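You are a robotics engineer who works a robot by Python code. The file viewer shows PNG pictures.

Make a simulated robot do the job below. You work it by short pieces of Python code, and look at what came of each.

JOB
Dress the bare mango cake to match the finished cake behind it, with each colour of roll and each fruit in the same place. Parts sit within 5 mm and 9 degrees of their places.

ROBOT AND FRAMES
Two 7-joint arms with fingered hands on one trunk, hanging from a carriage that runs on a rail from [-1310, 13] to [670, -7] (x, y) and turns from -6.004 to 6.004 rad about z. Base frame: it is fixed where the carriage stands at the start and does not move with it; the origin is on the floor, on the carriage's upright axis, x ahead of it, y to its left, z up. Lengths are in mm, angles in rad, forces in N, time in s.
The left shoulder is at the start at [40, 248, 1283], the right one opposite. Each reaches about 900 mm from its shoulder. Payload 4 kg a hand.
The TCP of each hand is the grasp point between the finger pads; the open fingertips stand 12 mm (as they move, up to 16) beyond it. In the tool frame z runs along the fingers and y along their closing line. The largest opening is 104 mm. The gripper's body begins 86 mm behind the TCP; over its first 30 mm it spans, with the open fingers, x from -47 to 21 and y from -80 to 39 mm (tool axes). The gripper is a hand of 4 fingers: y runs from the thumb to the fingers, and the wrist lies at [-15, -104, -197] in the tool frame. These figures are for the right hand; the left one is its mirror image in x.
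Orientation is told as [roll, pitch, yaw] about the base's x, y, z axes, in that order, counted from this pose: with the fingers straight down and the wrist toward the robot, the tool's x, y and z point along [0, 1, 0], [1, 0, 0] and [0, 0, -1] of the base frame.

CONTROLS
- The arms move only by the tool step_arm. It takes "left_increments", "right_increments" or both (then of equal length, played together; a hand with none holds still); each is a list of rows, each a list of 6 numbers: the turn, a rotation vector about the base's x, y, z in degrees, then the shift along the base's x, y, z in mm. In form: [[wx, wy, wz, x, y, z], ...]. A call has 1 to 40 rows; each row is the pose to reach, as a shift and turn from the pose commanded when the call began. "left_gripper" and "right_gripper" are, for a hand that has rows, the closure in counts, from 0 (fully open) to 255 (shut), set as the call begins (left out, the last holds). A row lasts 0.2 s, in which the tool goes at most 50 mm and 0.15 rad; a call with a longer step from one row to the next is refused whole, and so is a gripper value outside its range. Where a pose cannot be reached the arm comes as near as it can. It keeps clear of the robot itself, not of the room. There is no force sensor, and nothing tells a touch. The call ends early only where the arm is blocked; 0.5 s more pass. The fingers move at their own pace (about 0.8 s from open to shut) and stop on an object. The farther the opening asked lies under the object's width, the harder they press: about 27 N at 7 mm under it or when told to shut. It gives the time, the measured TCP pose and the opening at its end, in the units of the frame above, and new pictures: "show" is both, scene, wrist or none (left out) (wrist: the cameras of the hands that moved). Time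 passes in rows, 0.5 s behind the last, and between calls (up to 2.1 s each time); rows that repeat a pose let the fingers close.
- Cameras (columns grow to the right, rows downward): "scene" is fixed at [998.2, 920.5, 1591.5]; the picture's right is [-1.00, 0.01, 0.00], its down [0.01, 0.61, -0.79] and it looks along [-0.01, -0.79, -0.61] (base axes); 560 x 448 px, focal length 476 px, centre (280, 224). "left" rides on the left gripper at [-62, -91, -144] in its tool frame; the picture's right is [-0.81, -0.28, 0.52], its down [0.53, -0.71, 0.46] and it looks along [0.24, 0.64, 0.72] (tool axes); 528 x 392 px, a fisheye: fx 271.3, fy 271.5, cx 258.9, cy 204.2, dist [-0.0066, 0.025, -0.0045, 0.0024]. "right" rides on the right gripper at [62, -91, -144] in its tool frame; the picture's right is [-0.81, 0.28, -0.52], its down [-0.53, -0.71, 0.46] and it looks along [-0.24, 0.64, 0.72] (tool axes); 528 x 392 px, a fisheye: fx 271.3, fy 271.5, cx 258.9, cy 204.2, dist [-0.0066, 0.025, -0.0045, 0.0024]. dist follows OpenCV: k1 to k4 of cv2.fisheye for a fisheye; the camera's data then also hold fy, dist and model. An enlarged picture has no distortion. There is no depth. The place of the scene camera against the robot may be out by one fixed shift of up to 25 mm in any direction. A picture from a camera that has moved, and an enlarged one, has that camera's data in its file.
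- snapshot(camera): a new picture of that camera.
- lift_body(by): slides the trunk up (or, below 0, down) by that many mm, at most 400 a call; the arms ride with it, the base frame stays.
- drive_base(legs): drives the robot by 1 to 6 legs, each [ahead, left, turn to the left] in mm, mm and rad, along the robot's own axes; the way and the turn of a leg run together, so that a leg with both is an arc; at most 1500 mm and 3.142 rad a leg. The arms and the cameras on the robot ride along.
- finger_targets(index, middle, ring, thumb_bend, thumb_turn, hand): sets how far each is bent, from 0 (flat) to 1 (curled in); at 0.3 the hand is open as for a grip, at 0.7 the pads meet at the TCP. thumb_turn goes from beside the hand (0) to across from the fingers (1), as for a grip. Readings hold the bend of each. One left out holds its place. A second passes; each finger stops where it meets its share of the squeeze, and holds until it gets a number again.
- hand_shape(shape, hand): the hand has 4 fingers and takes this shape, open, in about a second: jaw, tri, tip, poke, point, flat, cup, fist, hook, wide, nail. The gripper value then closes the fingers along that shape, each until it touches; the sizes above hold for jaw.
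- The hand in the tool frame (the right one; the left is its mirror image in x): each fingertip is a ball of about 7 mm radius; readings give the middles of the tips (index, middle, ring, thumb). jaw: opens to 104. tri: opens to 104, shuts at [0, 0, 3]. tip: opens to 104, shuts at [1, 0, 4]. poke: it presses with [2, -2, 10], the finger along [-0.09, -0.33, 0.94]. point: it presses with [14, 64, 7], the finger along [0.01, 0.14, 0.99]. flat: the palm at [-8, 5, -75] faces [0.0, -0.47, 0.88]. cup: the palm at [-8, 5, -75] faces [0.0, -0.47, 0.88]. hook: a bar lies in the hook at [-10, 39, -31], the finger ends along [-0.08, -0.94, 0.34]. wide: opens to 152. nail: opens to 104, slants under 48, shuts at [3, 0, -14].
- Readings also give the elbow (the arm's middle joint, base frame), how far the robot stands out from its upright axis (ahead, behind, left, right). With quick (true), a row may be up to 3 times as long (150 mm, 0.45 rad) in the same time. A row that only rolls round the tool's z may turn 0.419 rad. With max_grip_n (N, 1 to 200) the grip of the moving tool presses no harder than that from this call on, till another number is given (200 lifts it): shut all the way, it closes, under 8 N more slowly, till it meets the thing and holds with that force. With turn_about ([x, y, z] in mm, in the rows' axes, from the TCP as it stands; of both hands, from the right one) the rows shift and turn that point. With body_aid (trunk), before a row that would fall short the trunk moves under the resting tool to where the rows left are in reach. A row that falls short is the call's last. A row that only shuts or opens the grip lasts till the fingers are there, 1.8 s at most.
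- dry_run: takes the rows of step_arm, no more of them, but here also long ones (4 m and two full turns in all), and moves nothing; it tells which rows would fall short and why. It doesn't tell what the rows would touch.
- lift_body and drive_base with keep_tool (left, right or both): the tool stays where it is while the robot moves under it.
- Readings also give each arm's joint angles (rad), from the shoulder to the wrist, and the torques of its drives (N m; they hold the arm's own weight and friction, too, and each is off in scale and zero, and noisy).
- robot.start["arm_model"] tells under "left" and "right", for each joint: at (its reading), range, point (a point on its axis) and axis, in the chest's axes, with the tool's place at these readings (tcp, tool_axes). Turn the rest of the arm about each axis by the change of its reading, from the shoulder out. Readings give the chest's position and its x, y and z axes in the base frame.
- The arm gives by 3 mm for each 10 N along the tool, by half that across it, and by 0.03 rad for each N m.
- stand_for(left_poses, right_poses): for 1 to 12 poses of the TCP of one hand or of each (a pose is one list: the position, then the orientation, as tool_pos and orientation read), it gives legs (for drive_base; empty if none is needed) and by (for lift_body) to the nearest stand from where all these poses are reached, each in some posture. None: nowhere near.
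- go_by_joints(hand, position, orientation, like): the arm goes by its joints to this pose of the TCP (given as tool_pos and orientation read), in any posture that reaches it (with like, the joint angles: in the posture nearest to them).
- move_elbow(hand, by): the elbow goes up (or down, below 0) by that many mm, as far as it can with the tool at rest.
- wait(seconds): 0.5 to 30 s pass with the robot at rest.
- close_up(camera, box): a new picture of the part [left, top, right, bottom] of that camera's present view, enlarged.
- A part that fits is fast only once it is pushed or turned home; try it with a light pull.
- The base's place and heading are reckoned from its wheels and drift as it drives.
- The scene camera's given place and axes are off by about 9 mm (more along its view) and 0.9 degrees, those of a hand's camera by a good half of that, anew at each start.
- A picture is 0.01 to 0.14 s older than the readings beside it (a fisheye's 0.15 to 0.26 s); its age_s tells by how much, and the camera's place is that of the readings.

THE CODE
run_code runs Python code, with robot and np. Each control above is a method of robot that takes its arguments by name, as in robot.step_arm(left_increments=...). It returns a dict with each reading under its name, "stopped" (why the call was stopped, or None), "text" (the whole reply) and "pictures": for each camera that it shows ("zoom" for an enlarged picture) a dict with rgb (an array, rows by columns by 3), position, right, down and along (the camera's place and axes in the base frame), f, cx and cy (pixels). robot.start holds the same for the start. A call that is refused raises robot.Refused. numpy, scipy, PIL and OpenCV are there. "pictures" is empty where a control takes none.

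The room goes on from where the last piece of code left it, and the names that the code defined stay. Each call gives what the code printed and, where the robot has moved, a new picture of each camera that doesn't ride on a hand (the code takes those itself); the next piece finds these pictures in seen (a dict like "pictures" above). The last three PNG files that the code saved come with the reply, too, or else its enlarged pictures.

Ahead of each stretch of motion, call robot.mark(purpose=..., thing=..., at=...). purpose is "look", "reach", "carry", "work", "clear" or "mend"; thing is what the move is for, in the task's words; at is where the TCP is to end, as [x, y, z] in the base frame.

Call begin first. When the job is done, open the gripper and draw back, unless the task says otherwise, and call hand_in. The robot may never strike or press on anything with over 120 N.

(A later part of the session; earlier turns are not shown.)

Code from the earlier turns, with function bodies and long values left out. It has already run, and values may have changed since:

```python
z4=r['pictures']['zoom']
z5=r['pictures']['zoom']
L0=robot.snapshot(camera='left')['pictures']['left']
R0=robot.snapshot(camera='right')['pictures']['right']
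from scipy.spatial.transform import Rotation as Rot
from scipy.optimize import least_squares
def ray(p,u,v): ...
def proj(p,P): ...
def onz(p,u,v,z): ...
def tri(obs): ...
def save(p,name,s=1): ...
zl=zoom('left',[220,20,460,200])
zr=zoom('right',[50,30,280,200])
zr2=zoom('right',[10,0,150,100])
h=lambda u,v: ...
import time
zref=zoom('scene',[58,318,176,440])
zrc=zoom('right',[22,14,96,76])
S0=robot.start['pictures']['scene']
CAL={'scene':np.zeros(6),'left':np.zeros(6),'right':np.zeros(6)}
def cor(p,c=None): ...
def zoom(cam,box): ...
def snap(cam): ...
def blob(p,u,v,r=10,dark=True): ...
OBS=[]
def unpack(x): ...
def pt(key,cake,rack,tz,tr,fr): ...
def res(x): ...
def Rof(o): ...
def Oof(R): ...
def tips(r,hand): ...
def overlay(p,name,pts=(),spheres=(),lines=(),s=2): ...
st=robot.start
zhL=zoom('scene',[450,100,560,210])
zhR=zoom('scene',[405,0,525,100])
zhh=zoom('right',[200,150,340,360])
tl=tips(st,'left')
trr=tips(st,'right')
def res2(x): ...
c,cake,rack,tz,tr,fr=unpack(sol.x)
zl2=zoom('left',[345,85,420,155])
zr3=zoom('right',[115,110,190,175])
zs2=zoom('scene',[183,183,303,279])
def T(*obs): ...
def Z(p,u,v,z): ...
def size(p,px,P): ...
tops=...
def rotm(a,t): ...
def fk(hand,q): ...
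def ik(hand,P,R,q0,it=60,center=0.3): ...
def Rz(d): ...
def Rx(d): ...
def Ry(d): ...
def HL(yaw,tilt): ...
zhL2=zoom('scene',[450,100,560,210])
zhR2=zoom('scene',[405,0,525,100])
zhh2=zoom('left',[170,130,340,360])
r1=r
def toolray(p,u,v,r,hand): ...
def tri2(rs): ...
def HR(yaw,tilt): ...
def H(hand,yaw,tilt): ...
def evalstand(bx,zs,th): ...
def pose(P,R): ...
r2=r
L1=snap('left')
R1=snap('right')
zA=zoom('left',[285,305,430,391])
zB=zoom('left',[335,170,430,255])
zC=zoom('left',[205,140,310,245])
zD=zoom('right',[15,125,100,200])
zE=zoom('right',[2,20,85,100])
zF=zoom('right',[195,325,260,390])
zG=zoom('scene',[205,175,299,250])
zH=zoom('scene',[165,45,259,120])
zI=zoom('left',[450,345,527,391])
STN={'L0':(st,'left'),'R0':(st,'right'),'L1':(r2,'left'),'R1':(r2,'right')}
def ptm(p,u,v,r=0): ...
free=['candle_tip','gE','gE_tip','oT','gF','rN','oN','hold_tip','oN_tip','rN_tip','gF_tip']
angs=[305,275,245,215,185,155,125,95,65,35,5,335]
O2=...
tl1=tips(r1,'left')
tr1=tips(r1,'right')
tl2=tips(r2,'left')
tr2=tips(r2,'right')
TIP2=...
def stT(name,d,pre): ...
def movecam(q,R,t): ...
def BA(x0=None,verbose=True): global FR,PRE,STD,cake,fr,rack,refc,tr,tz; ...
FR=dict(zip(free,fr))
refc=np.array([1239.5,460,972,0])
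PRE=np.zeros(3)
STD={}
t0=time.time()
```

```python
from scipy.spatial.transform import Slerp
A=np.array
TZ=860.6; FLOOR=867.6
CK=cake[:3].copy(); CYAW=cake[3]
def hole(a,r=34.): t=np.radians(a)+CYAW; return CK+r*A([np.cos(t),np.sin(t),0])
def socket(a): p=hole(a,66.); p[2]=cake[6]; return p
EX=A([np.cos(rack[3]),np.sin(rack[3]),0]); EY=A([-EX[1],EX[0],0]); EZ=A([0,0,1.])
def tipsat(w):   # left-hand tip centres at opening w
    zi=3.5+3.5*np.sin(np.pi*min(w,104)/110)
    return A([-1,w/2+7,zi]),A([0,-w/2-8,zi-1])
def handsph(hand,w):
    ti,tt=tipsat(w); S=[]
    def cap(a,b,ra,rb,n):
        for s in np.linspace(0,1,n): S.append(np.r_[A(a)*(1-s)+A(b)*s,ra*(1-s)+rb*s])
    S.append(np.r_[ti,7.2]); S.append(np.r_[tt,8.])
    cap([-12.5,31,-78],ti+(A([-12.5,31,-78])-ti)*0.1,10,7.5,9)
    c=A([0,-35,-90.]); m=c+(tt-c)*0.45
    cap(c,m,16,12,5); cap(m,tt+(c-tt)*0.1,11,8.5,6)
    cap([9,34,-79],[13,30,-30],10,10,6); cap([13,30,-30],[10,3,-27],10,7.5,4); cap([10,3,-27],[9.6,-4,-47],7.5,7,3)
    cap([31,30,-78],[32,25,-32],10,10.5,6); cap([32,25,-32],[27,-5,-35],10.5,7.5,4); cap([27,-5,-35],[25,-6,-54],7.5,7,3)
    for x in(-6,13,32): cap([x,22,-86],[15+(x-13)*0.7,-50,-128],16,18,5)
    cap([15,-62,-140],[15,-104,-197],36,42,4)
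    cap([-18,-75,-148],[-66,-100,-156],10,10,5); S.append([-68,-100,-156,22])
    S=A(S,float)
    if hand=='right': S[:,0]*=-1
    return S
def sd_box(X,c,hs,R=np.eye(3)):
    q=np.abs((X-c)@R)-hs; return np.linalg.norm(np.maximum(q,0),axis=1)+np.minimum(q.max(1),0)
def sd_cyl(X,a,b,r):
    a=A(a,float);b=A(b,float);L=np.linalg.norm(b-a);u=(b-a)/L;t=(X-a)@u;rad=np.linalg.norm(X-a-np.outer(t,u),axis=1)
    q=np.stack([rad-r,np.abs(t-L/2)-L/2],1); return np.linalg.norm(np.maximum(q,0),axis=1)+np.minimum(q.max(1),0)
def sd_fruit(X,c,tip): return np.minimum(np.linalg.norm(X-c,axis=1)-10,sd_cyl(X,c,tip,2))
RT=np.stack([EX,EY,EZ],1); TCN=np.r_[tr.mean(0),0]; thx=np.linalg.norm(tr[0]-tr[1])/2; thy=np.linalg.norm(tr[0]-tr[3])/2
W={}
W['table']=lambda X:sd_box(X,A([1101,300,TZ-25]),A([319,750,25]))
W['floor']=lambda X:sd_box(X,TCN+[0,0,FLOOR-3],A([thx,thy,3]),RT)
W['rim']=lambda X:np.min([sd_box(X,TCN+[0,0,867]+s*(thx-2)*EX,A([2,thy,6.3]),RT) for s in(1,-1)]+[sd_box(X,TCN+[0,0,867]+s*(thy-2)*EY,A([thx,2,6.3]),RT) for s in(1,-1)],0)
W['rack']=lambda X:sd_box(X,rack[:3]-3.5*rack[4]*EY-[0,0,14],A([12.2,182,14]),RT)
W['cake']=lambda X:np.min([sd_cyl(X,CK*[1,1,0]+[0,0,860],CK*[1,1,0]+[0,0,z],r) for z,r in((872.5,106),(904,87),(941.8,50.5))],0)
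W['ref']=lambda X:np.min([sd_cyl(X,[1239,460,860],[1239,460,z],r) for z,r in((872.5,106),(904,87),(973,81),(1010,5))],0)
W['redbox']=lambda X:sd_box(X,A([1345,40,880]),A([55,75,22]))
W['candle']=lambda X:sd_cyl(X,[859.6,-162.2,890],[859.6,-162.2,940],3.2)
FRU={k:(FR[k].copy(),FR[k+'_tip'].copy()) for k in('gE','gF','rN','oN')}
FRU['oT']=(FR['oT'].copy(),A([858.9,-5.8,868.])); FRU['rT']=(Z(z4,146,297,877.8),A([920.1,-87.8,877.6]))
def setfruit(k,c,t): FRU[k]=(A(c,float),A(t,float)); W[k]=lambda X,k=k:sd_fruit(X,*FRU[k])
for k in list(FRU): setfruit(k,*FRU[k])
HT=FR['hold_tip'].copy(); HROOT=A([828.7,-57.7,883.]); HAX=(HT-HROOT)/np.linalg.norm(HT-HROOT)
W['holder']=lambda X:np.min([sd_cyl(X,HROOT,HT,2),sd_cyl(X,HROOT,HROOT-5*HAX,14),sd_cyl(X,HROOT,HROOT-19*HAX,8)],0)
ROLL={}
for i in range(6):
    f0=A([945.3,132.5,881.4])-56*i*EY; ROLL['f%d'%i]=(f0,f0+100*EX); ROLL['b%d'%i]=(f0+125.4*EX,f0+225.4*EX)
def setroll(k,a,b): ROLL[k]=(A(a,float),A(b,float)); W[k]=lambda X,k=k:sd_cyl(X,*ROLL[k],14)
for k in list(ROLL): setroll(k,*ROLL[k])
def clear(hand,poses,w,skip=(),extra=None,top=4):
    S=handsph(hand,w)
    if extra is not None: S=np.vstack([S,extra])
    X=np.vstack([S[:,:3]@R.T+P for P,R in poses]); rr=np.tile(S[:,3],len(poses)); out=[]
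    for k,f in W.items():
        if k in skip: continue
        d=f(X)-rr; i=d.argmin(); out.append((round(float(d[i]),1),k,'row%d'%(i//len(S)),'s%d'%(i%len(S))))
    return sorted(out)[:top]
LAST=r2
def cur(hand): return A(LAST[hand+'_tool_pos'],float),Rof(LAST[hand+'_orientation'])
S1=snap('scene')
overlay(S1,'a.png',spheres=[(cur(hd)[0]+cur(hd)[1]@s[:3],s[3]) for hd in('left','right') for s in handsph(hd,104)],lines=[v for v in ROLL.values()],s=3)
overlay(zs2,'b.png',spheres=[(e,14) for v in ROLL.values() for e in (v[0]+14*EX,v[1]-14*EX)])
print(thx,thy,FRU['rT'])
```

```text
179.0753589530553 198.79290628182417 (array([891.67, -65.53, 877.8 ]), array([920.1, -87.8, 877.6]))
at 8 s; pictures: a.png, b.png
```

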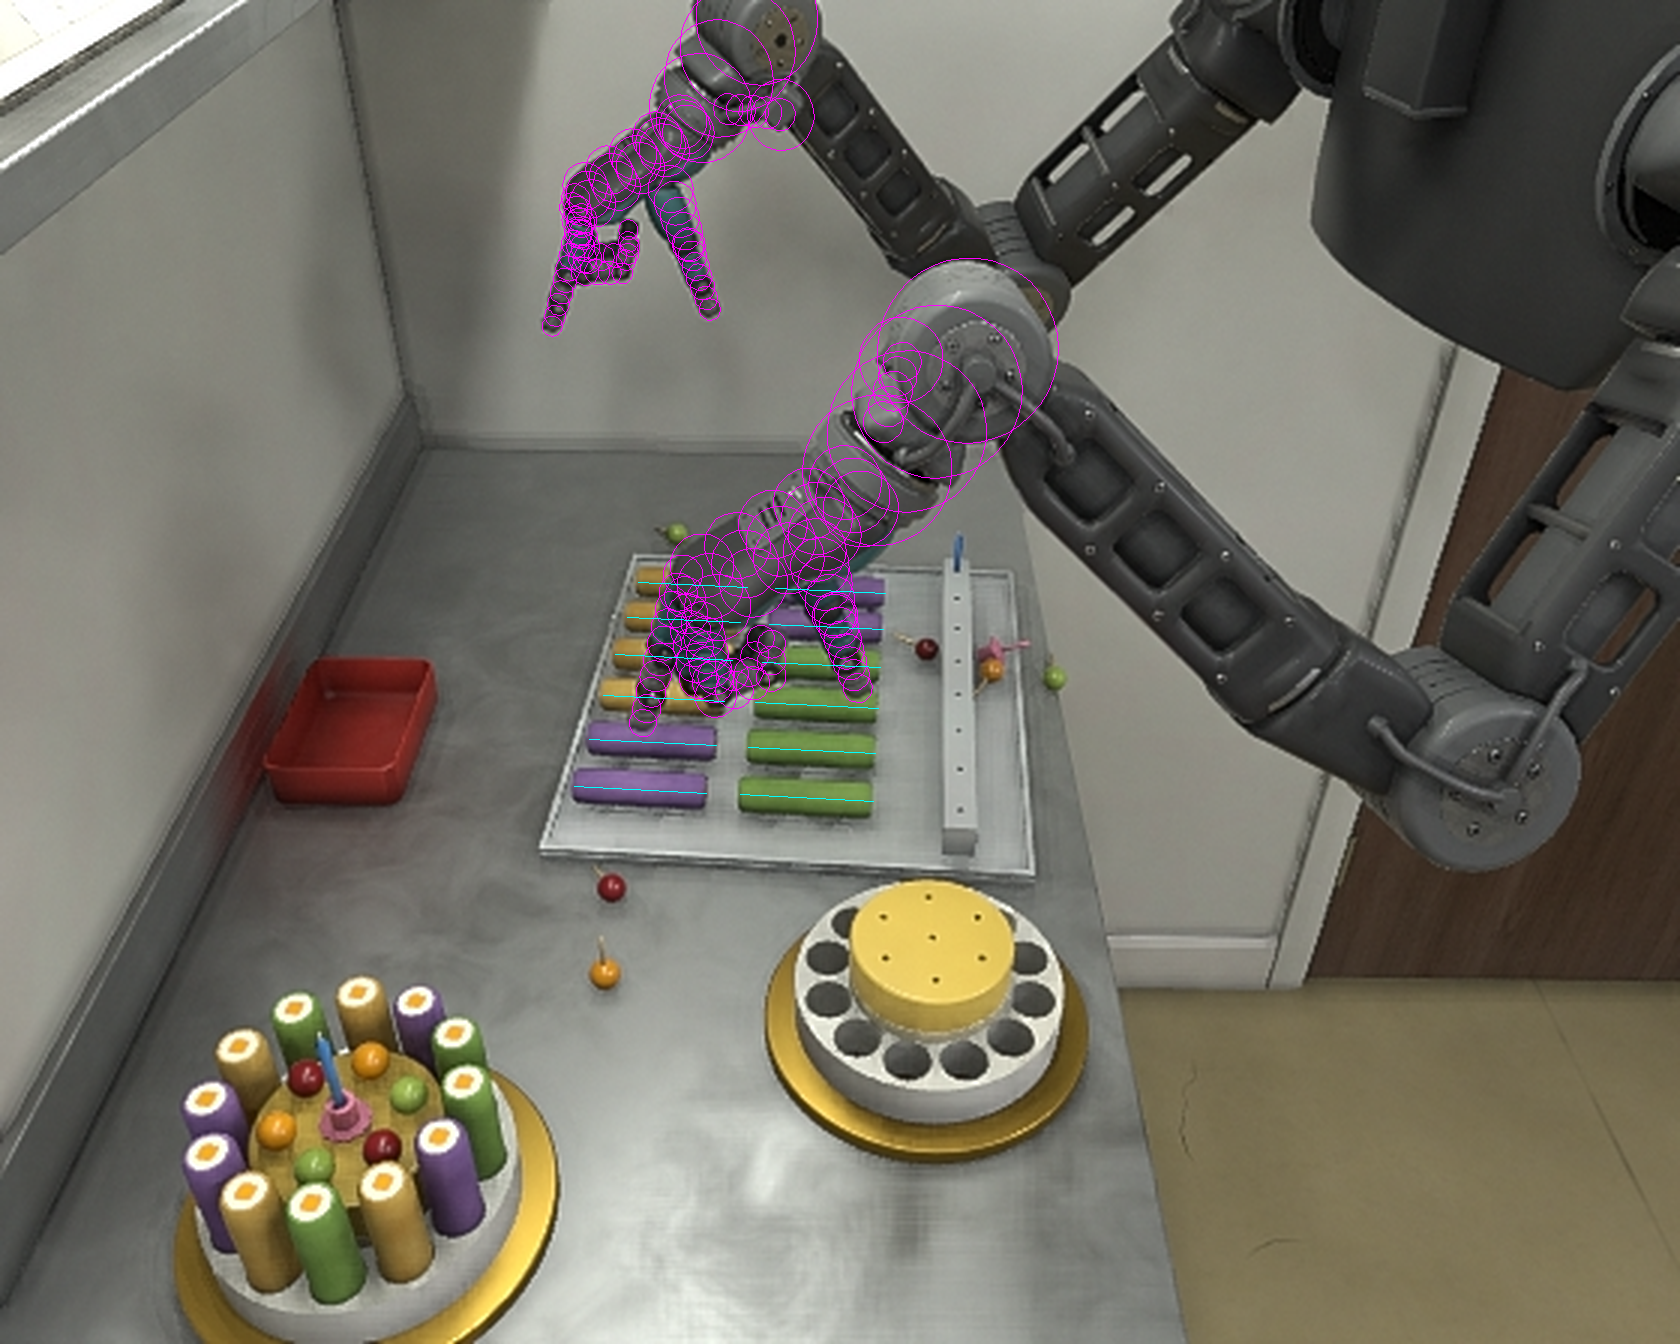

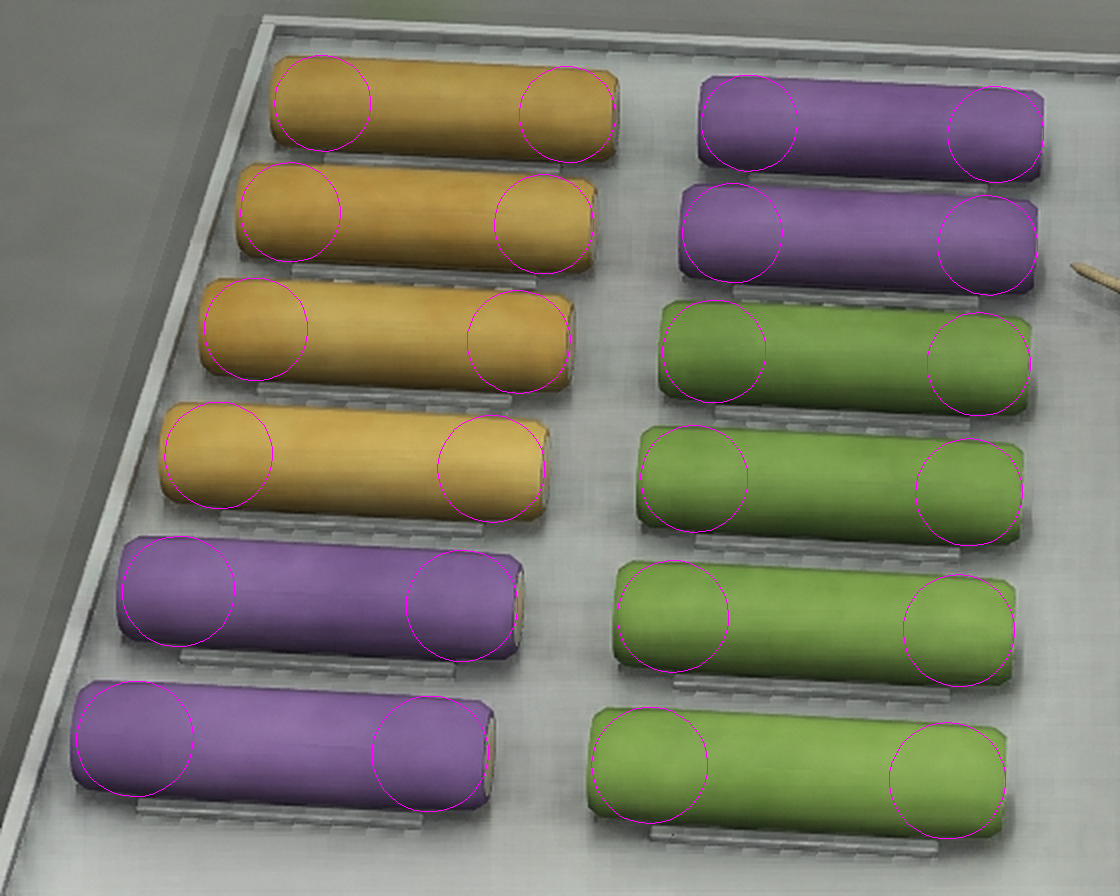

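```python
def path(P0,R0_,wps,v=40.,w=0.135,ease=True,minrows=2,blend=0.35):
    pts=[(A(P0,float),R0_)]+[(A(p,float),r) for p,r in wps]
    cost=[max(np.linalg.norm(b[0]-a[0])/v,np.linalg.norm(Rot.from_matrix(b[1]@a[1].T).as_rotvec())/w,1e-3) for a,b in zip(pts,pts[1:])]
    cs=np.r_[0,np.cumsum(cost)]; Tt=cs[-1]
    sl=Slerp(cs,Rot.from_matrix([p[1] for p in pts])); PP=A([p[0] for p in pts])
    def at(s):
        s=min(max(s,0),Tt); b=min(blend*2,s,Tt-s); ss=np.clip(s+np.linspace(-b,b,5),0,Tt)
        return np.mean([[np.interp(x,cs,PP[:,i]) for i in range(3)] for x in ss],0),sl(ss).mean().as_matrix()
    if ease:
        n=max(minrows,int(np.ceil(Tt+1.5))); wt=np.ones(n); wt[0]=0.5; wt[-1]=0.35
        if n>3: wt[-2]=0.7
    else: n=max(minrows,int(np.ceil(Tt))); wt=np.ones(n)
    return [at(s) for s in np.cumsum(wt)/wt.sum()*Tt]
def rows(hand,poses):
    P0,R0_=cur(hand)
    return [[float(x) for x in np.r_[np.degrees(Rot.from_matrix(R@R0_.T).as_rotvec()),P-P0]] for P,R in poses]
def gv(w): return int(round(np.clip(255*(1-w/104.),0,255)))
def stretch(ps,n,start):
    if len(ps)>=n: return ps
    al=[start]+ps; s=np.linspace(0,len(ps),n+1)[1:]; sl=Slerp(np.arange(len(al)),Rot.from_matrix([p[1] for p in al])); PP=A([p[0] for p in al])
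    return [(A([np.interp(x,np.arange(len(al)),PP[:,i]) for i in range(3)]),sl(x).as_matrix()) for x in s]
HIST=[]
def play(left=None,right=None,wl=None,wr=None,force=None,dry=False,quiet=False):
    global LAST
    if left and right:
        n=max(len(left),len(right)); left=stretch(left,n,cur('left')); right=stretch(right,n,cur('right'))
    kw={}
    if left: kw['left_increments']=rows('left',left)
    if right: kw['right_increments']=rows('right',right)
    if dry: return robot.dry_run(**kw)
    if wl is not None: kw['left_gripper']=gv(wl)
    if wr is not None: kw['right_gripper']=gv(wr)
    if force: kw['max_grip_n']=force
    r=robot.step_arm(**kw); LAST=r; HIST.append(r)
    for hand,ps in(('left',left),('right',right)):
        if ps and not quiet:
            P,R=cur(hand); ft=A(r[hand+'_fingertips'])
            print(hand,'t',r['t'],'err',P-ps[-1][0],np.degrees(Rot.from_matrix(R@ps[-1][1].T).as_rotvec()),'w',r[hand+'_width'],'tips',ft[0],ft[3],'q',A(r[hand+'_joint angles']))
    if r['stopped']: print('STOPPED',r['stopped'],r['text'])
    return r
def armcheck(hand,poses):
    C=A(LAST['chest position']); Ax=A(LAST['chest axes']); q=A(LAST[hand+'_joint angles']); mn=(1e9,); mg=9; er=0
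    for i,(P,R) in enumerate(poses):
        q,e,m,pts=ik(hand,Ax@(P-C),Ax@R,q,it=14,center=0.08); mg=min(mg,m); er=max(er,e); pw=pts@Ax+C
        X=A([pw[3]*(1-s)+pw[5]*s for s in np.linspace(0,1,8)]); rr=A([58,48,40,40,40,40,42,45])
        for k in('table','cake','ref','rack'):
            d=(W[k](X)-rr).min()
            if d<mn[0]: mn=(round(float(d)),k,i)
    return 'arm clear %s margin %.2f err %.1f elbow %s q %s'%(mn,mg,er,pw[3].round(),q)
PC={'left':A([-0.5,0,5.5]),'right':A([0.5,0,5.5])}
def tcp(hand,c,R): return A(c,float)-R@PC[hand],R
Rl=HL(15,-42); cN=FRU['oN'][0]
pl=path(*cur('left'),[tcp('left',cN+[-8,25,110],HL(15,-36)),tcp('left',cN+[0,0,22],Rl)])
print(len(pl),clear('left',pl,38),armcheck('left',pl))
g=tcp('left',cN,Rl); print('grasp',clear('left',[g],38),clear('left',[g],20,skip=['oN']))
rt=[tcp('left',cN+[0,0,3],HL(15,t)) for t in np.linspace(-42,46,12)]; print('turn',clear('left',rt,20,skip=['oN']),armcheck('left',rt))
print(play(left=pl+[g]+rt,dry=True)['text'])
```

```text
9 [(16.6, 'oN', 'row8', 's0'), (23.3, 'table', 'row8', 's1'), (39.7, 'ref', 'row6', 's35'), (58.9, 'cake', 'row8', 's64')] arm clear (62, 'cake', 8) margin 0.36 err 0.0 elbow [ 655.  315. 1104.] q [ 0.46  0.09 -0.06  1.    0.91 -0.84 -0.1 ]
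grasp [(1.3, 'table', 'row0', 's1'), (8.8, 'oN', 'row0', 's0'), (32.3, 'ref', 'row0', 's38'), (44.4, 'cake', 'row0', 's63')] [(2.2, 'table', 'row0', 's1'), (32.3, 'ref', 'row0', 's38'), (44.4, 'cake', 'row0', 's63'), (60.0, 'rN', 'row0', 's1')]
turn [(5.2, 'table', 'row0', 's1'), (21.7, 'b0', 'row11', 's72'), (30.3, 'f0', 'row11', 's72'), (32.5, 'b1', 'row11', 's72')] arm clear (46, 'cake', 0) margin 0.15 err 0.0 elbow [ 758.  209. 1189.] q [ 0.84 -0.25 -0.85  0.35 -0.57 -1.15  0.75]
every row is in reach
left fingertips at the last pose, as now bent (base frame): [[1184.0, 303.0, 877.0], [1132.0, 260.0, 918.0], [1127.0, 264.0, 935.0], [1070.0, 273.0, 878.0]]
at 8 s; pictures: scene
```

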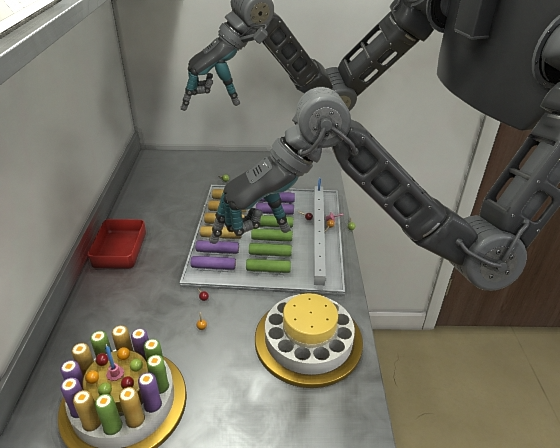

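```python
def head(v): return np.degrees(np.arctan2(v[1],v[0]))
cF,tF=FRU['gF']; yF=head(tF-cF)+90; Rr=HR(yF,40); print(yF)
pr=path(*cur('right'),[tcp('right',cF+[-10,15,110],HR(yF-4,34)),tcp('right',cF+[0,0,22],Rr)])
print(len(pr),clear('right',pr,38),armcheck('right',pr)); print(clear('right',[tcp('right',cF,Rr)],38))
d=play(left=pl,right=pr,dry=True); print(d['text'][:80])
if d['text'].startswith('every'):
    robot.mark(purpose='reach',thing='orange fruit (left hand) and green fruit (right hand)',at=[float(x) for x in g[0]])
    r=play(left=pl,right=pr,wl=38,wr=38,force=10)
    print(r['left_elbow'],r['right_elbow'],r['chest position'],r['left_bend'])
def zat(cam,P,mm=45,base=None):
    b=base or snap(cam); q=cor(b); u,v=proj(q,P); s=max(mm*b['f']/np.linalg.norm(A(P)-q['position']),8); Hh,Ww=b['rgb'].shape[:2]
    su=s*1.25 if cam=='scene' else s
    return zoom(cam,[max(u-su,0),max(v-s,0),min(u+su,Ww),min(v+s,Hh)])
def tipS(hand): t=tips(LAST,hand); return [(t[0],7),(t[3],8)]
za=zat('scene',cN+[0,0,20],60); zb=zat('left',cN+[0,0,15],50); zc_=zat('right',cF+[0,0,15],50)
overlay(za,'a.png',spheres=tipS('left')+[(cN,10)],pts=[FRU['oN'][1]]); overlay(zb,'b.png',spheres=tipS('left')+[(cN,10)],pts=[FRU['oN'][1]]); overlay(zc_,'c.png',spheres=tipS('right')+[(cF,10)],pts=[tF])
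```

```text
43.39366598254652
10 [(16.1, 'gF', 'row9', 's0'), (22.9, 'rim', 'row9', 's0'), (24.2, 'table', 'row9', 's0'), (26.7, 'floor', 'row9', 's0')] arm clear (153, 'table', 9) margin 0.26 err 0.0 elbow [ 671. -430. 1123.] q [-0.15  0.69 -0.25  1.8  -0.05 -0.74 -0.06]
[(2.2, 'table', 'row0', 's0'), (8.5, 'rim', 'row0', 's9'), (8.8, 'gF', 'row0', 's0'), (12.2, 'floor', 'row0', 's9')]
every row is in reach
left fingertips at the last pose, as now bent (base frame)
left t 9.5 err [-35.56  25.2  127.75] [15.5   4.36 -0.25] w 35.8 tips [-1.3 21.   3.1] [ -0.1 -24.4   2.8] q [ 0.4   0.22 -0.17  1.56  0.55 -1.2   0.32]
right t 9.5 err [ -1.79  71.44 154.56] [ 15.42   9.69 -12.1 ] w 37.0 tips [ 1.1 23.8  3.7] [ -0.5 -25.5   3.4] q [ 0.1   0.59 -0.15  2.08  0.26 -1.35 -0.01]
STOPPED stopped in row 6 (right hand): the arm was blocked; the commanded pose is now the measured one t: 9.5
left_tool_pos: [1090.4, 320.2, 1023.8]
left_orientation: [-0.452, 0.004, 0.258]
left_width: 35.8
left_shape: tip
left_bend: [0.59, 0.94, 0.96, 0.56, 1.0]
left_fingertips: [[-1.3, 21.0, 3.1], [8.8, -3.8, -48.6], [25.4, -6.6, -56.2], [-0.1, -24.4, 2.8]]
left_joint angles: [0.401, 0.223, -0.168, 1.564, 0.552, -1.204, 0.316]
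left_joint torques: [13.79, 1.99, 2.67, 7.85, 0.09, 0.58, -0.02]
left_elbow: [625.0, 352.0, 1102.8]
right_tool_pos: [1119.1, -187.8, 1052.3]
right_orientation: [-0.382, -0.028, 0.54]
right_width: 37.0
right_shape: tip
right_bend: [0.57, 0.95, 0.96, 0.55, 1.0]
right_fingertips: [[1.1, 23.8, 3.7], [-8.7, -3.9, -49.7], [-25.7, -6.8, -58.2], [-0.5, -25.5, 3.4]]
right_joint angles: [0.103, 0.595, -0.155, 2.075, 0.255, -1.351, -0.009]
right_joint torques: [9.87, 6.07, 5.18, 7.65, -0.07, 0.54, -0.22]
right_elbow: [729.4, -391.9, 1114.5]
left joints allow a turn about the tool's z of: [1.745, -2.269]
right joints allow a turn about the tool's z of: [2.443, -3.665]
trunk travel left (down, up): [-505.0, 258.0]
robot x, y, heading: [523.4, -7.1, 0.267]
stands out: [680.0, 94.0, 379.0, 503.0]
chest position: [523.0, -4.4, 1381.6]
chest axes: [[0.9652, 0.2616, 0.0002], [-0.2616, 0.9652, 0.0005], [-0.0001, -0.0005, 1.0]]
stopped in row 6 (right hand): the arm was blocked; the commanded pose is now the measured one
[625.0, 352.0, 1102.8] [729.4, -391.9, 1114.5] [523.0, -4.4, 1381.6] [0.59, 0.94, 0.96, 0.56, 1.0]
at 9 s; pictures: scene, a.png, b.png, c.png
```

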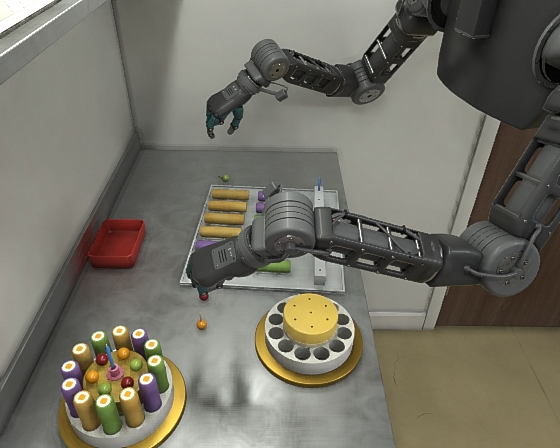

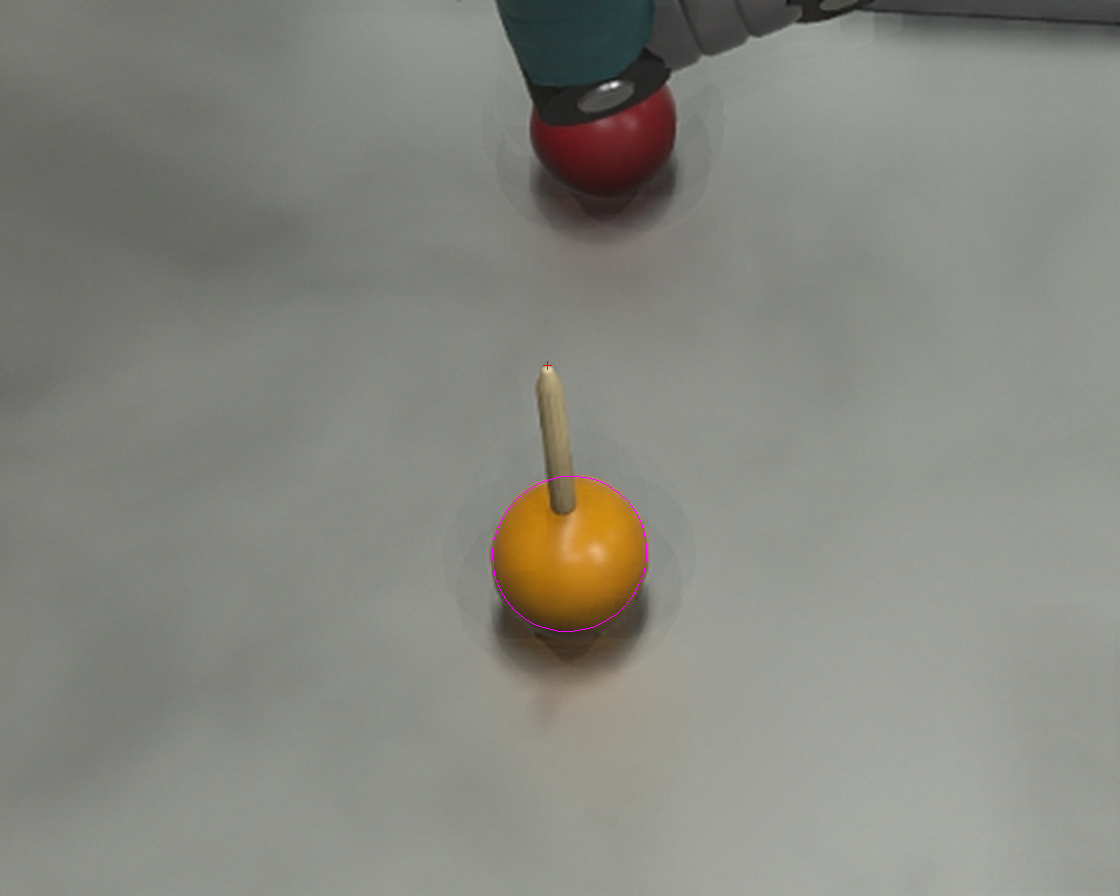

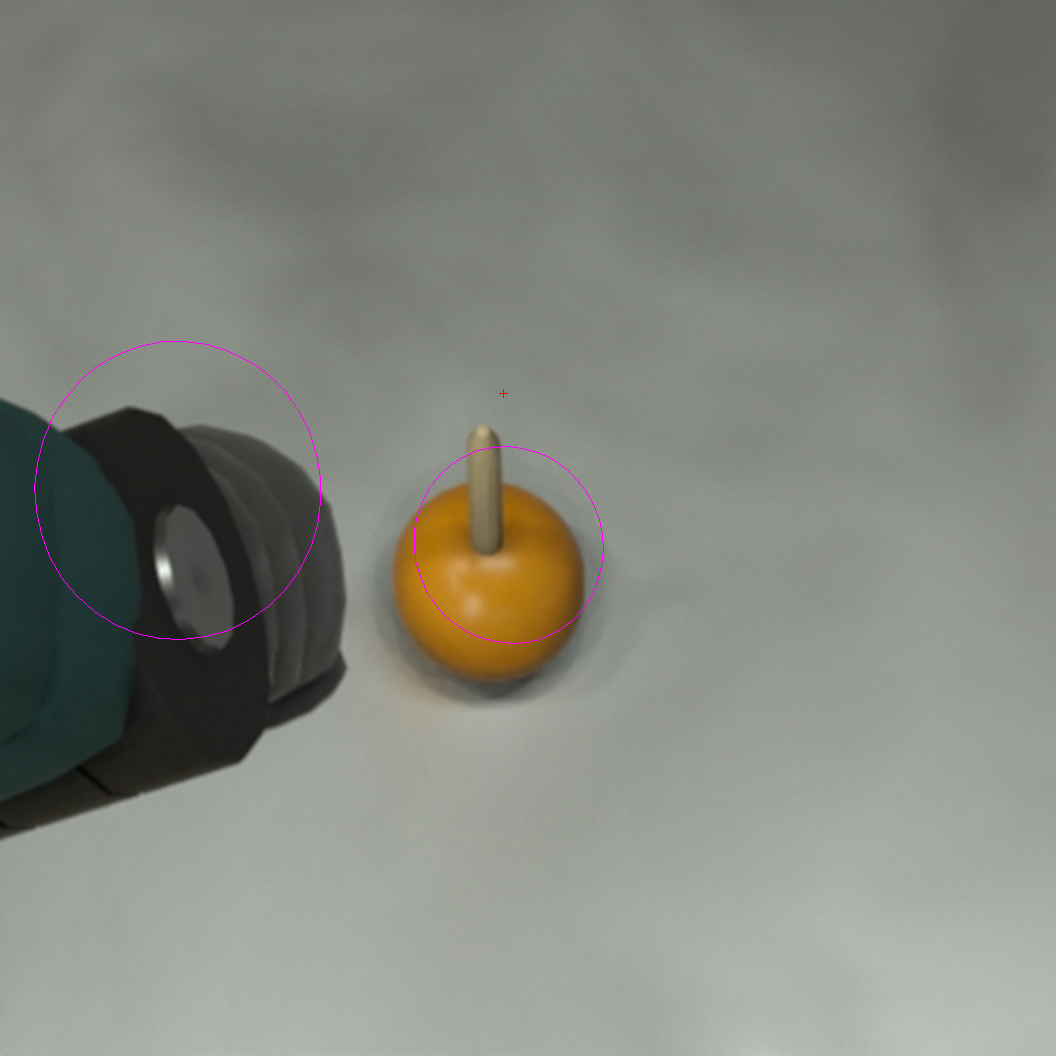

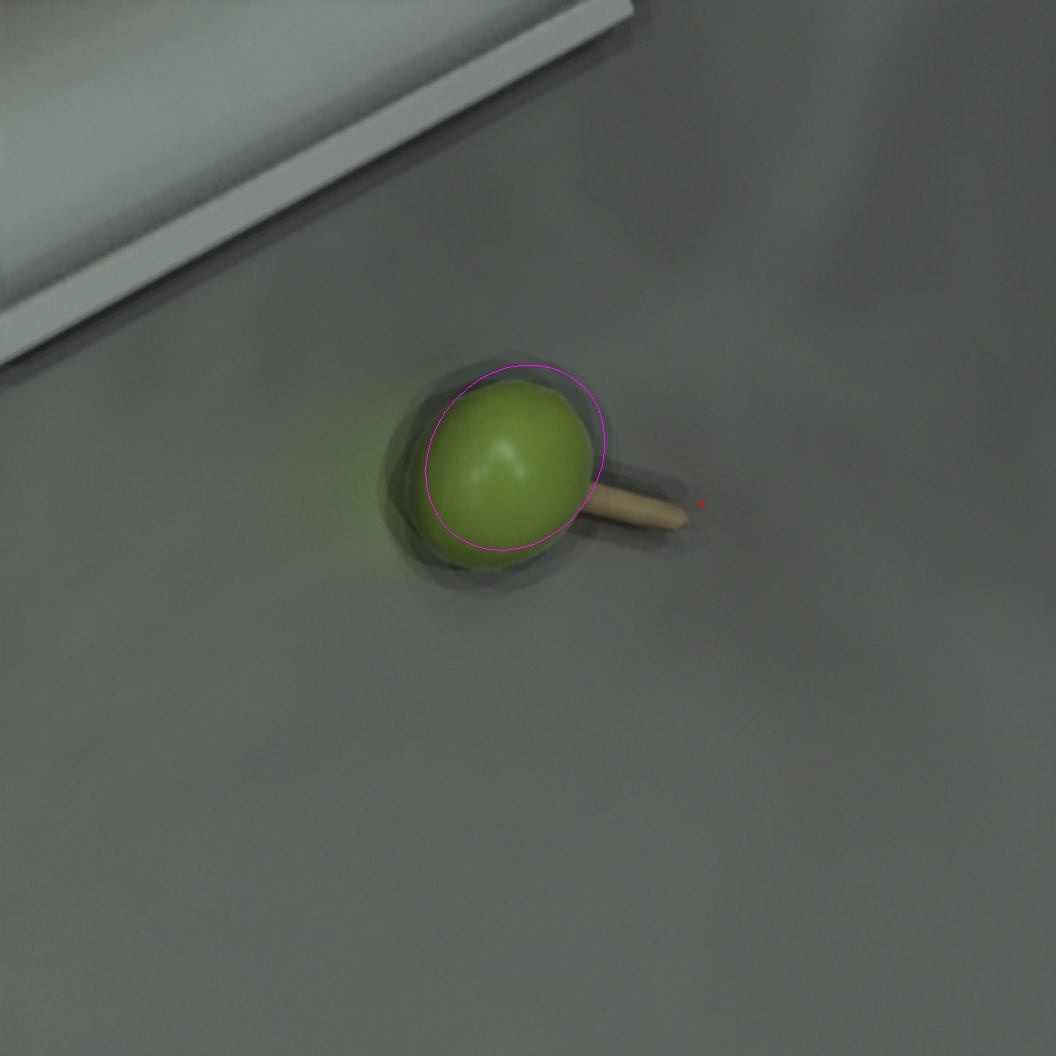

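```python
rr=robot.snapshot(camera='scene'); print(rr['text'])
S2=rr['pictures']['scene']; S2['cam']='scene'
ze=zoom('scene',[320,50,420,130]); overlay(ze,'a.png',spheres=[(LAST['right_elbow'],55)])
print('wall foot',Z(S0,140,148,860.6),Z(S0,335,150,860.6),Z(S0,425,329,0),Z(S0,375,329,0))
def chest(): return A(LAST['chest position']),A(LAST['chest axes'])
def swivel(hand,P,R,q0=None,n=30,step=0.12):
    C,Ax=chest(); q0=A(LAST[hand+'_joint angles']) if q0 is None else q0
    q,e,m,pts=ik(hand,Ax@(P-C),Ax@R,q0,center=0); out=[(q,e,m,pts@Ax+C)]
    for sg in(1,-1):
        qq=q.copy(); prev=None
        for i in range(n):
            p,Rr_,pts,axs=fk(hand,qq); J=np.vstack([np.cross(axs,p-pts).T/200,axs.T]); nv=np.linalg.svd(J)[2][-1]
            nv=nv*sg*np.sign(nv[2]) if prev is None else nv*np.sign(nv@prev); prev=nv
            qq,e,m,pts=ik(hand,Ax@(P-C),Ax@R,qq+step*nv,it=8,center=0)
            if e>1 or m<0.02: break
            out.insert(len(out) if sg>0 else 0,(qq,e,m,pts@Ax+C))
    return out
for name,(P,R) in(('now',cur('right')),('gF',tcp('right',cF,Rr)),('gF20',tcp('right',cF,HR(yF,20)))):
    print(name)
    for q,e,m,pw in swivel('right',P,R)[::3]: print('  elbow',pw[3].round(),'wrist',pw[5].round(),q,round(m,2))
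```

```text
taken
wall foot [1416.81 -459.91  860.6 ] [ 781.87 -458.58  860.6 ] [ 316.21 -442.29   -0.  ] [ 534.91 -441.76    0.  ]
now
  elbow [ 862. -453. 1437.] wrist [ 994. -193. 1238.] [ 2.03  1.05 -2.54  2.08  0.53 -0.85  1.16] 0.03
  elbow [ 850. -470. 1402.] wrist [ 994. -193. 1238.] [ 1.83  1.15 -2.29  2.08  0.54 -0.91  1.02] 0.27
  elbow [ 840. -480. 1374.] wrist [ 994. -193. 1238.] [ 1.61  1.21 -2.04  2.08  0.53 -0.96  0.92] 0.44
  elbow [ 831. -485. 1350.] wrist [ 994. -193. 1238.] [ 1.38  1.24 -1.78  2.08  0.53 -1.    0.84] 0.44
  elbow [ 823. -488. 1328.] wrist [ 994. -193. 1238.] [ 1.15  1.24 -1.52  2.08  0.52 -1.04  0.77] 0.44
  elbow [ 814. -489. 1305.] wrist [ 994. -193. 1238.] [ 0.92  1.23 -1.26  2.08  0.5  -1.07  0.69] 0.44
  elbow [ 804. -487. 1280.] wrist [ 994. -193. 1238.] [ 0.69  1.19 -1.    2.08  0.49 -1.11  0.61] 0.44
  elbow [ 791. -481. 1248.] wrist [ 994. -193. 1238.] [ 0.47  1.12 -0.75  2.08  0.46 -1.16  0.51] 0.44
  elbow [ 773. -466. 1207.] wrist [ 994. -193. 1238.] [ 0.29  0.99 -0.51  2.08  0.41 -1.22  0.37] 0.44
  elbow [ 752. -437. 1160.] wrist [ 994. -193. 1238.] [ 0.17  0.81 -0.31  2.08  0.35 -1.29  0.19] 0.44
  elbow [ 729. -391. 1115.] wrist [ 994. -193. 1238.] [ 0.1   0.6  -0.15  2.08  0.26 -1.35 -0.01] 0.44
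  elbow [ 710. -331. 1082.] wrist [ 994. -193. 1238.] [ 0.08  0.37 -0.02  2.08  0.16 -1.39 -0.23] 0.44
  elbow [ 695. -262. 1064.] wrist [ 994. -193. 1238.] [ 0.09  0.13  0.09  2.08  0.05 -1.42 -0.45] 0.44
  elbow [ 687. -191. 1064.] wrist [ 994. -193. 1238.] [ 0.12 -0.1   0.21  2.08 -0.07 -1.41 -0.67] 0.3
  elbow [ 686. -123. 1081.] wrist [ 994. -193. 1238.] [ 0.19 -0.32  0.35  2.08 -0.17 -1.39 -0.88] 0.08
gF
  elbow [ 888. -422. 1333.] wrist [ 966. -247. 1036.] [ 1.45  0.94 -2.49  1.74 -0.19 -0.87  1.41] 0.07
  elbow [ 864. -446. 1310.] wrist [ 966. -247. 1036.] [ 1.28  1.03 -2.24  1.74 -0.2  -0.84  1.25] 0.32
  elbow [ 842. -460. 1289.] wrist [ 966. -247. 1036.] [ 1.08  1.09 -1.98  1.74 -0.21 -0.82  1.11] 0.58
  elbow [ 822. -470. 1269.] wrist [ 966. -247. 1036.] [ 0.87  1.12 -1.72  1.74 -0.21 -0.8   0.99] 0.78
  elbow [ 802. -475. 1250.] wrist [ 966. -247. 1036.] [ 0.66  1.12 -1.45  1.74 -0.2  -0.79  0.87] 0.78
  elbow [ 781. -477. 1230.] wrist [ 966. -247. 1036.] [ 0.45  1.1  -1.19  1.74 -0.2  -0.77  0.75] 0.78
  elbow [ 758. -476. 1207.] wrist [ 966. -247. 1036.] [ 0.25  1.04 -0.93  1.74 -0.19 -0.75  0.6 ] 0.78
  elbow [ 732. -468. 1181.] wrist [ 966. -247. 1036.] [ 0.08  0.96 -0.69  1.74 -0.17 -0.73  0.43] 0.78
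  elbow [ 702. -451. 1151.] wrist [ 966. -247. 1036.] [-0.05  0.83 -0.47  1.74 -0.14 -0.71  0.22] 0.78
  elbow [ 672. -424. 1121.] wrist [ 966. -247. 1036.] [-0.14  0.67 -0.28  1.74 -0.1  -0.69 -0.03] 0.78
  elbow [ 646. -385. 1094.] wrist [ 966. -247. 1036.] [-0.18  0.5  -0.12  1.74 -0.05 -0.68 -0.29] 0.78
  elbow [ 627. -339. 1073.] wrist [ 966. -247. 1036.] [-0.19  0.32  0.03  1.74  0.01 -0.67 -0.56] 0.72
  elbow [ 616. -287. 1060.] wrist [ 966. -247. 1036.] [-0.17  0.13  0.17  1.74  0.06 -0.68 -0.83] 0.54
  elbow [ 614. -231. 1056.] wrist [ 966. -247. 1036.] [-0.13 -0.04  0.31  1.74  0.11 -0.7  -1.1 ] 0.36
  elbow [ 621. -177. 1061.] wrist [ 966. -247. 1036.] [-0.06 -0.22  0.46  1.74  0.16 -0.72 -1.36] 0.18
  elbow [ 637. -125. 1074.] wrist [ 966. -247. 1036.] [ 0.04 -0.37  0.63  1.74  0.18 -0.75 -1.61] 0.03
gF20
  elbow [ 870. -448. 1352.] wrist [1010. -294. 1067.] [ 1.54  1.04 -2.49  1.67 -0.1  -0.41  1.48] 0.08
  elbow [ 853. -463. 1334.] wrist [1010. -294. 1067.] [ 1.4   1.11 -2.28  1.67  0.02 -0.41  1.25] 0.28
  elbow [ 838. -473. 1317.] wrist [1010. -294. 1067.] [ 1.24  1.16 -2.06  1.67  0.12 -0.42  1.06] 0.5
  elbow [ 823. -481. 1301.] wrist [1010. -294. 1067.] [ 1.05  1.19 -1.83  1.67  0.21 -0.43  0.88] 0.74
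  elbow [ 809. -486. 1285.] wrist [1010. -294. 1067.] [ 0.85  1.2  -1.58  1.67  0.29 -0.44  0.73] 0.84
  elbow [ 795. -489. 1268.] wrist [1010. -294. 1067.] [ 0.65  1.19 -1.33  1.67  0.35 -0.47  0.58] 0.84
  elbow [ 779. -489. 1249.] wrist [1010. -294. 1067.] [ 0.45  1.16 -1.08  1.67  0.41 -0.49  0.43] 0.84
  elbow [ 762. -487. 1227.] wrist [1010. -294. 1067.] [ 0.27  1.11 -0.84  1.67  0.47 -0.53  0.26] 0.84
  elbow [ 740. -479. 1200.] wrist [1010. -294. 1067.] [ 0.11  1.02 -0.6   1.67  0.52 -0.59  0.08] 0.84
  elbow [ 716. -462. 1167.] wrist [1010. -294. 1067.] [-0.01  0.88 -0.37  1.67  0.55 -0.66 -0.13] 0.84
  elbow [ 691. -432. 1131.] wrist [1010. -294. 1067.] [-0.08  0.71 -0.18  1.67  0.55 -0.74 -0.35] 0.84
  elbow [ 671. -388. 1098.] wrist [1010. -294. 1067.] [-0.1   0.52  0.    1.67  0.53 -0.84 -0.57] 0.84
  elbow [ 659. -333. 1073.] wrist [1010. -294. 1067.] [-0.08  0.31  0.17  1.67  0.48 -0.93 -0.78] 0.71
  elbow [ 657. -271. 1059.] wrist [1010. -294. 1067.] [-0.03  0.11  0.33  1.67  0.41 -1.01 -1.  ] 0.51
  elbow [ 667. -210. 1059.] wrist [1010. -294. 1067.] [ 0.06 -0.08  0.5   1.67  0.32 -1.08 -1.21] 0.32
  elbow [ 686. -154. 1071.] wrist [1010. -294. 1067.] [ 0.17 -0.25  0.69  1.67  0.23 -1.13 -1.41] 0.15
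at 9 s; pictures: a.png
```

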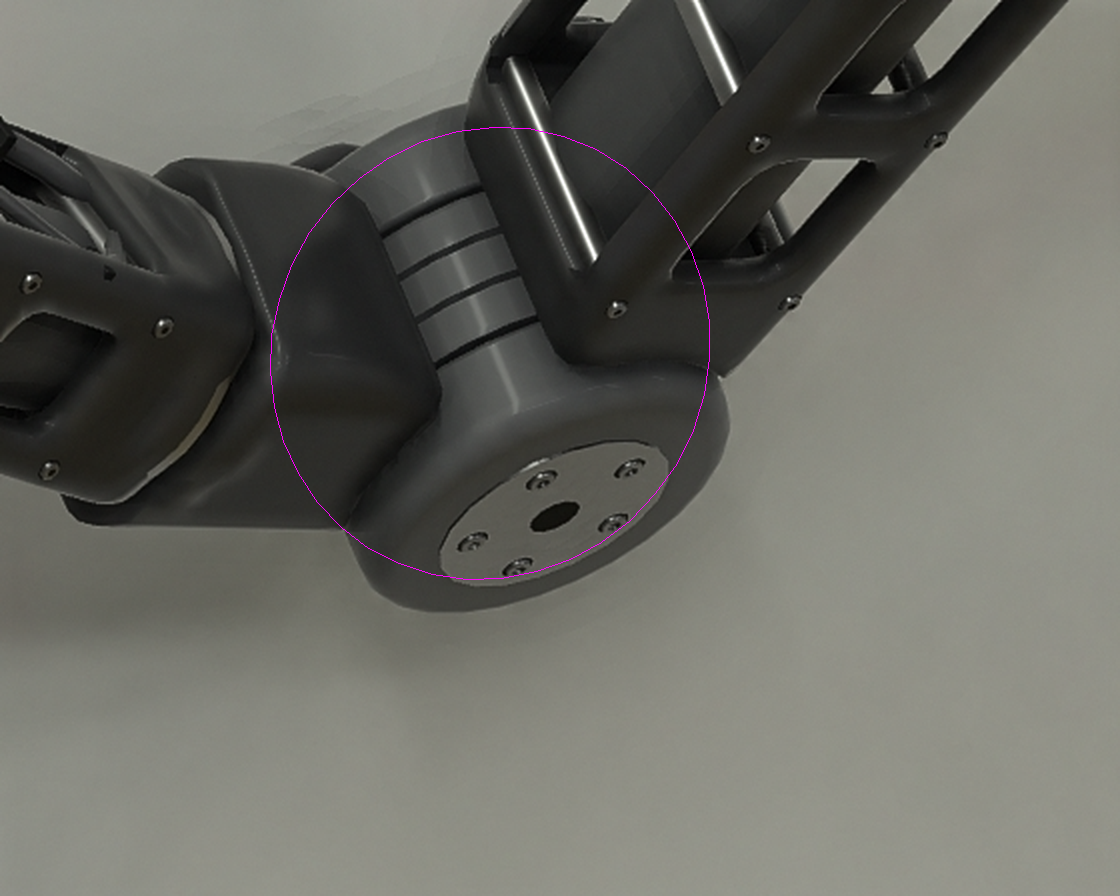

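```python
W['wall']=lambda X:X[:,1]+459
def armcheck(hand,poses,q=None):
    C,Ax=chest(); q=A(LAST[hand+'_joint angles']) if q is None else q; mn={}; mg=9; er=0
    for i,(P,R) in enumerate(poses):
        q,e,m,pts=ik(hand,Ax@(P-C),Ax@R,q,it=14,center=0.03); mg=min(mg,m); er=max(er,e); pw=pts@Ax+C
        X=A([pw[3]*(1-s)+pw[5]*s for s in np.linspace(0,1,8)]); rr=A([68,55,48,45,45,45,45,55])
        for k in('table','cake','ref','rack','wall'): mn[k]=min(mn.get(k,1e9),int((W[k](X)-rr).min()))
    armcheck.q=q
    return 'arm clear %s margin %.2f err %.1f elbow %s q %s'%(sorted(mn.items(),key=lambda t:t[1])[:2],mg,er,pw[3].round(),q)
robot.mark(purpose='mend',thing='right elbow, off the side wall',at=LAST['right_tool_pos'])
r=robot.move_elbow(hand='right',by=-45); LAST=r; print(r['text'])
```

```text
t: 10.7
left_tool_pos: [1090.0, 319.2, 1023.9]
left_orientation: [-0.448, 0.003, 0.255]
left_width: 37.6
left_shape: tip
left_bend: [0.55, 0.93, 0.95, 0.55, 1.0]
left_fingertips: [[0.0, 25.9, 3.8], [8.2, -4.7, -47.6], [24.2, -7.2, -55.4], [0.5, -26.7, 3.6]]
left_joint angles: [0.401, 0.223, -0.168, 1.564, 0.552, -1.204, 0.316]
left_joint torques: [12.91, 2.28, 3.11, 7.82, 0.16, 0.58, 0.01]
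left_elbow: [625.0, 352.0, 1102.8]
right_tool_pos: [1119.8, -187.8, 1052.5]
right_orientation: [-0.382, -0.026, 0.537]
right_width: 37.7
right_shape: tip
right_bend: [0.54, 0.93, 0.95, 0.56, 1.0]
right_fingertips: [[-0.5, 26.4, 3.6], [-8.3, -3.8, -46.5], [-24.5, -7.1, -55.4], [0.0, -27.4, 3.6]]
right_joint angles: [0.079, 0.257, 0.03, 2.075, 0.103, -1.407, -0.326]
right_joint torques: [10.59, 3.1, 2.01, 8.03, 0.04, 0.64, -0.18]
right_elbow: [700.3, -297.7, 1071.3]
trunk travel left (down, up): [-505.0, 258.0]
robot x, y, heading: [523.5, -7.1, 0.267]
stands out: [682.0, 94.0, 378.0, 393.0]
chest position: [524.0, -6.1, 1382.2]
chest axes: [[0.9652, 0.2616, 0.0], [-0.2616, 0.9652, -0.0003], [-0.0001, 0.0003, 1.0]]
at 11 s; pictures: scene
```

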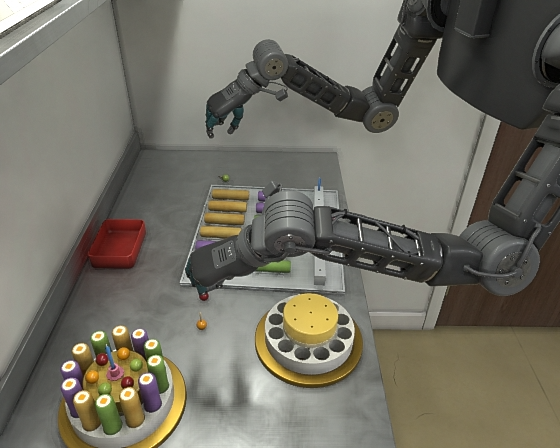

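```python
rb=HIST[0]
for hand in('left','right'):
    a=(A(r2[hand+'_tool_pos']),Rof(r2[hand+'_orientation'])); b=(A(rb[hand+'_tool_pos']),Rof(rb[hand+'_orientation']))
    print(hand,armcheck(hand,path(*a,[b],v=20),q=A(r2[hand+'_joint angles'])),'actual',rb[hand+'_elbow'],rb[hand+'_joint angles'])
PC={'left':A([0.,-0.5,3.8]),'right':A([0.,-0.5,3.8])}
pl=path(*cur('left'),[tcp('left',cN+[-8,10,75],HL(15,-38)),tcp('left',cN+[0,0,22],Rl)])
print(len(pl),clear('left',pl,38),armcheck('left',pl))
pr=path(*cur('right'),[tcp('right',cF+[-3,15,75],HR(yF-2,36)),tcp('right',cF+[0,0,22],Rr)])
print(len(pr),clear('right',pr,38),armcheck('right',pr))
```

```text
left arm clear [('cake', 171), ('table', 211)] margin 0.34 err 0.0 elbow [ 632.  324. 1096.] q [ 0.39  0.14 -0.08  1.56  0.49 -1.24  0.24] actual [625.0, 352.0, 1102.8] [0.401, 0.223, -0.168, 1.564, 0.552, -1.204, 0.316]
right arm clear [('wall', -8), ('table', 187)] margin 0.24 err 0.0 elbow [ 733. -400. 1121.] q [ 0.11  0.63 -0.18  2.08  0.27 -1.34  0.02] actual [729.4, -391.9, 1114.5] [0.103, 0.595, -0.155, 2.075, 0.255, -1.351, -0.009]
5 [(15.6, 'oN', 'row4', 's1'), (22.4, 'table', 'row4', 's1'), (41.8, 'ref', 'row4', 's58'), (58.4, 'cake', 'row4', 's64')] arm clear [('cake', 52), ('table', 116)] margin 0.51 err 0.0 elbow [ 655.  321. 1107.] q [ 0.46  0.11 -0.11  0.99  0.94 -0.81 -0.09]
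6 [(15.5, 'gF', 'row5', 's0'), (22.0, 'rim', 'row5', 's0'), (22.6, 'table', 'row5', 's0'), (25.6, 'floor', 'row5', 's0')] arm clear [('wall', 33), ('table', 141)] margin 0.45 err 0.0 elbow [ 632. -357. 1080.] q [-0.19  0.37 -0.    1.79  0.01 -0.73 -0.5 ]
at 11 s; pictures: none, as the robot has not moved
```

```python
pr=path(*cur('right'),[tcp('right',cF+[-3,30,100],HR(yF-5,33))])
print(armcheck('right',pr))
robot.mark(purpose='reach',thing='orange fruit',at=[float(x) for x in tcp('left',cN,Rl)[0]])
r=play(left=pl,right=pr); print(r['left_elbow'],r['right_elbow'],r['chest position'])
za=zat('scene',cN+[0,0,20],60); zb=zat('left',cN+[0,0,15],50); zc_=zat('right',cF+[0,0,15],50)
overlay(za,'a.png',spheres=tipS('left')+[(cN,10)],pts=[FRU['oN'][1]]); overlay(zb,'b.png',spheres=tipS('left')+[(cN,10)],pts=[FRU['oN'][1]]); overlay(zc_,'c.png',spheres=tipS('right')+[(cF,10)],pts=[tF])
```

```text
arm clear [('wall', 47), ('table', 161)] margin 0.45 err 0.0 elbow [ 656. -344. 1076.] q [-0.1   0.35  0.01  1.98  0.07 -1.07 -0.44]
left t 12.3 err [-1.03 -3.37  4.78] [-0.22 -0.06  0.01] w 37.6 tips [ 0.  25.9  3.8] [  0.5 -26.7   3.6] q [ 0.48  0.2  -0.28  1.    1.05 -0.74 -0.  ]
right t 12.3 err [-2.06 -0.21  1.71] [ 0.01 -0.29 -0.01] w 37.7 tips [-0.5 26.4  3.6] [  0.  -27.4   3.6] q [-0.11  0.35  0.02  1.99  0.07 -1.07 -0.44]
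[648.1, 343.4, 1111.1] [650.4, -341.2, 1075.3] [524.0, -5.9, 1381.7]
at 12 s; pictures: scene, a.png, b.png, c.png
```

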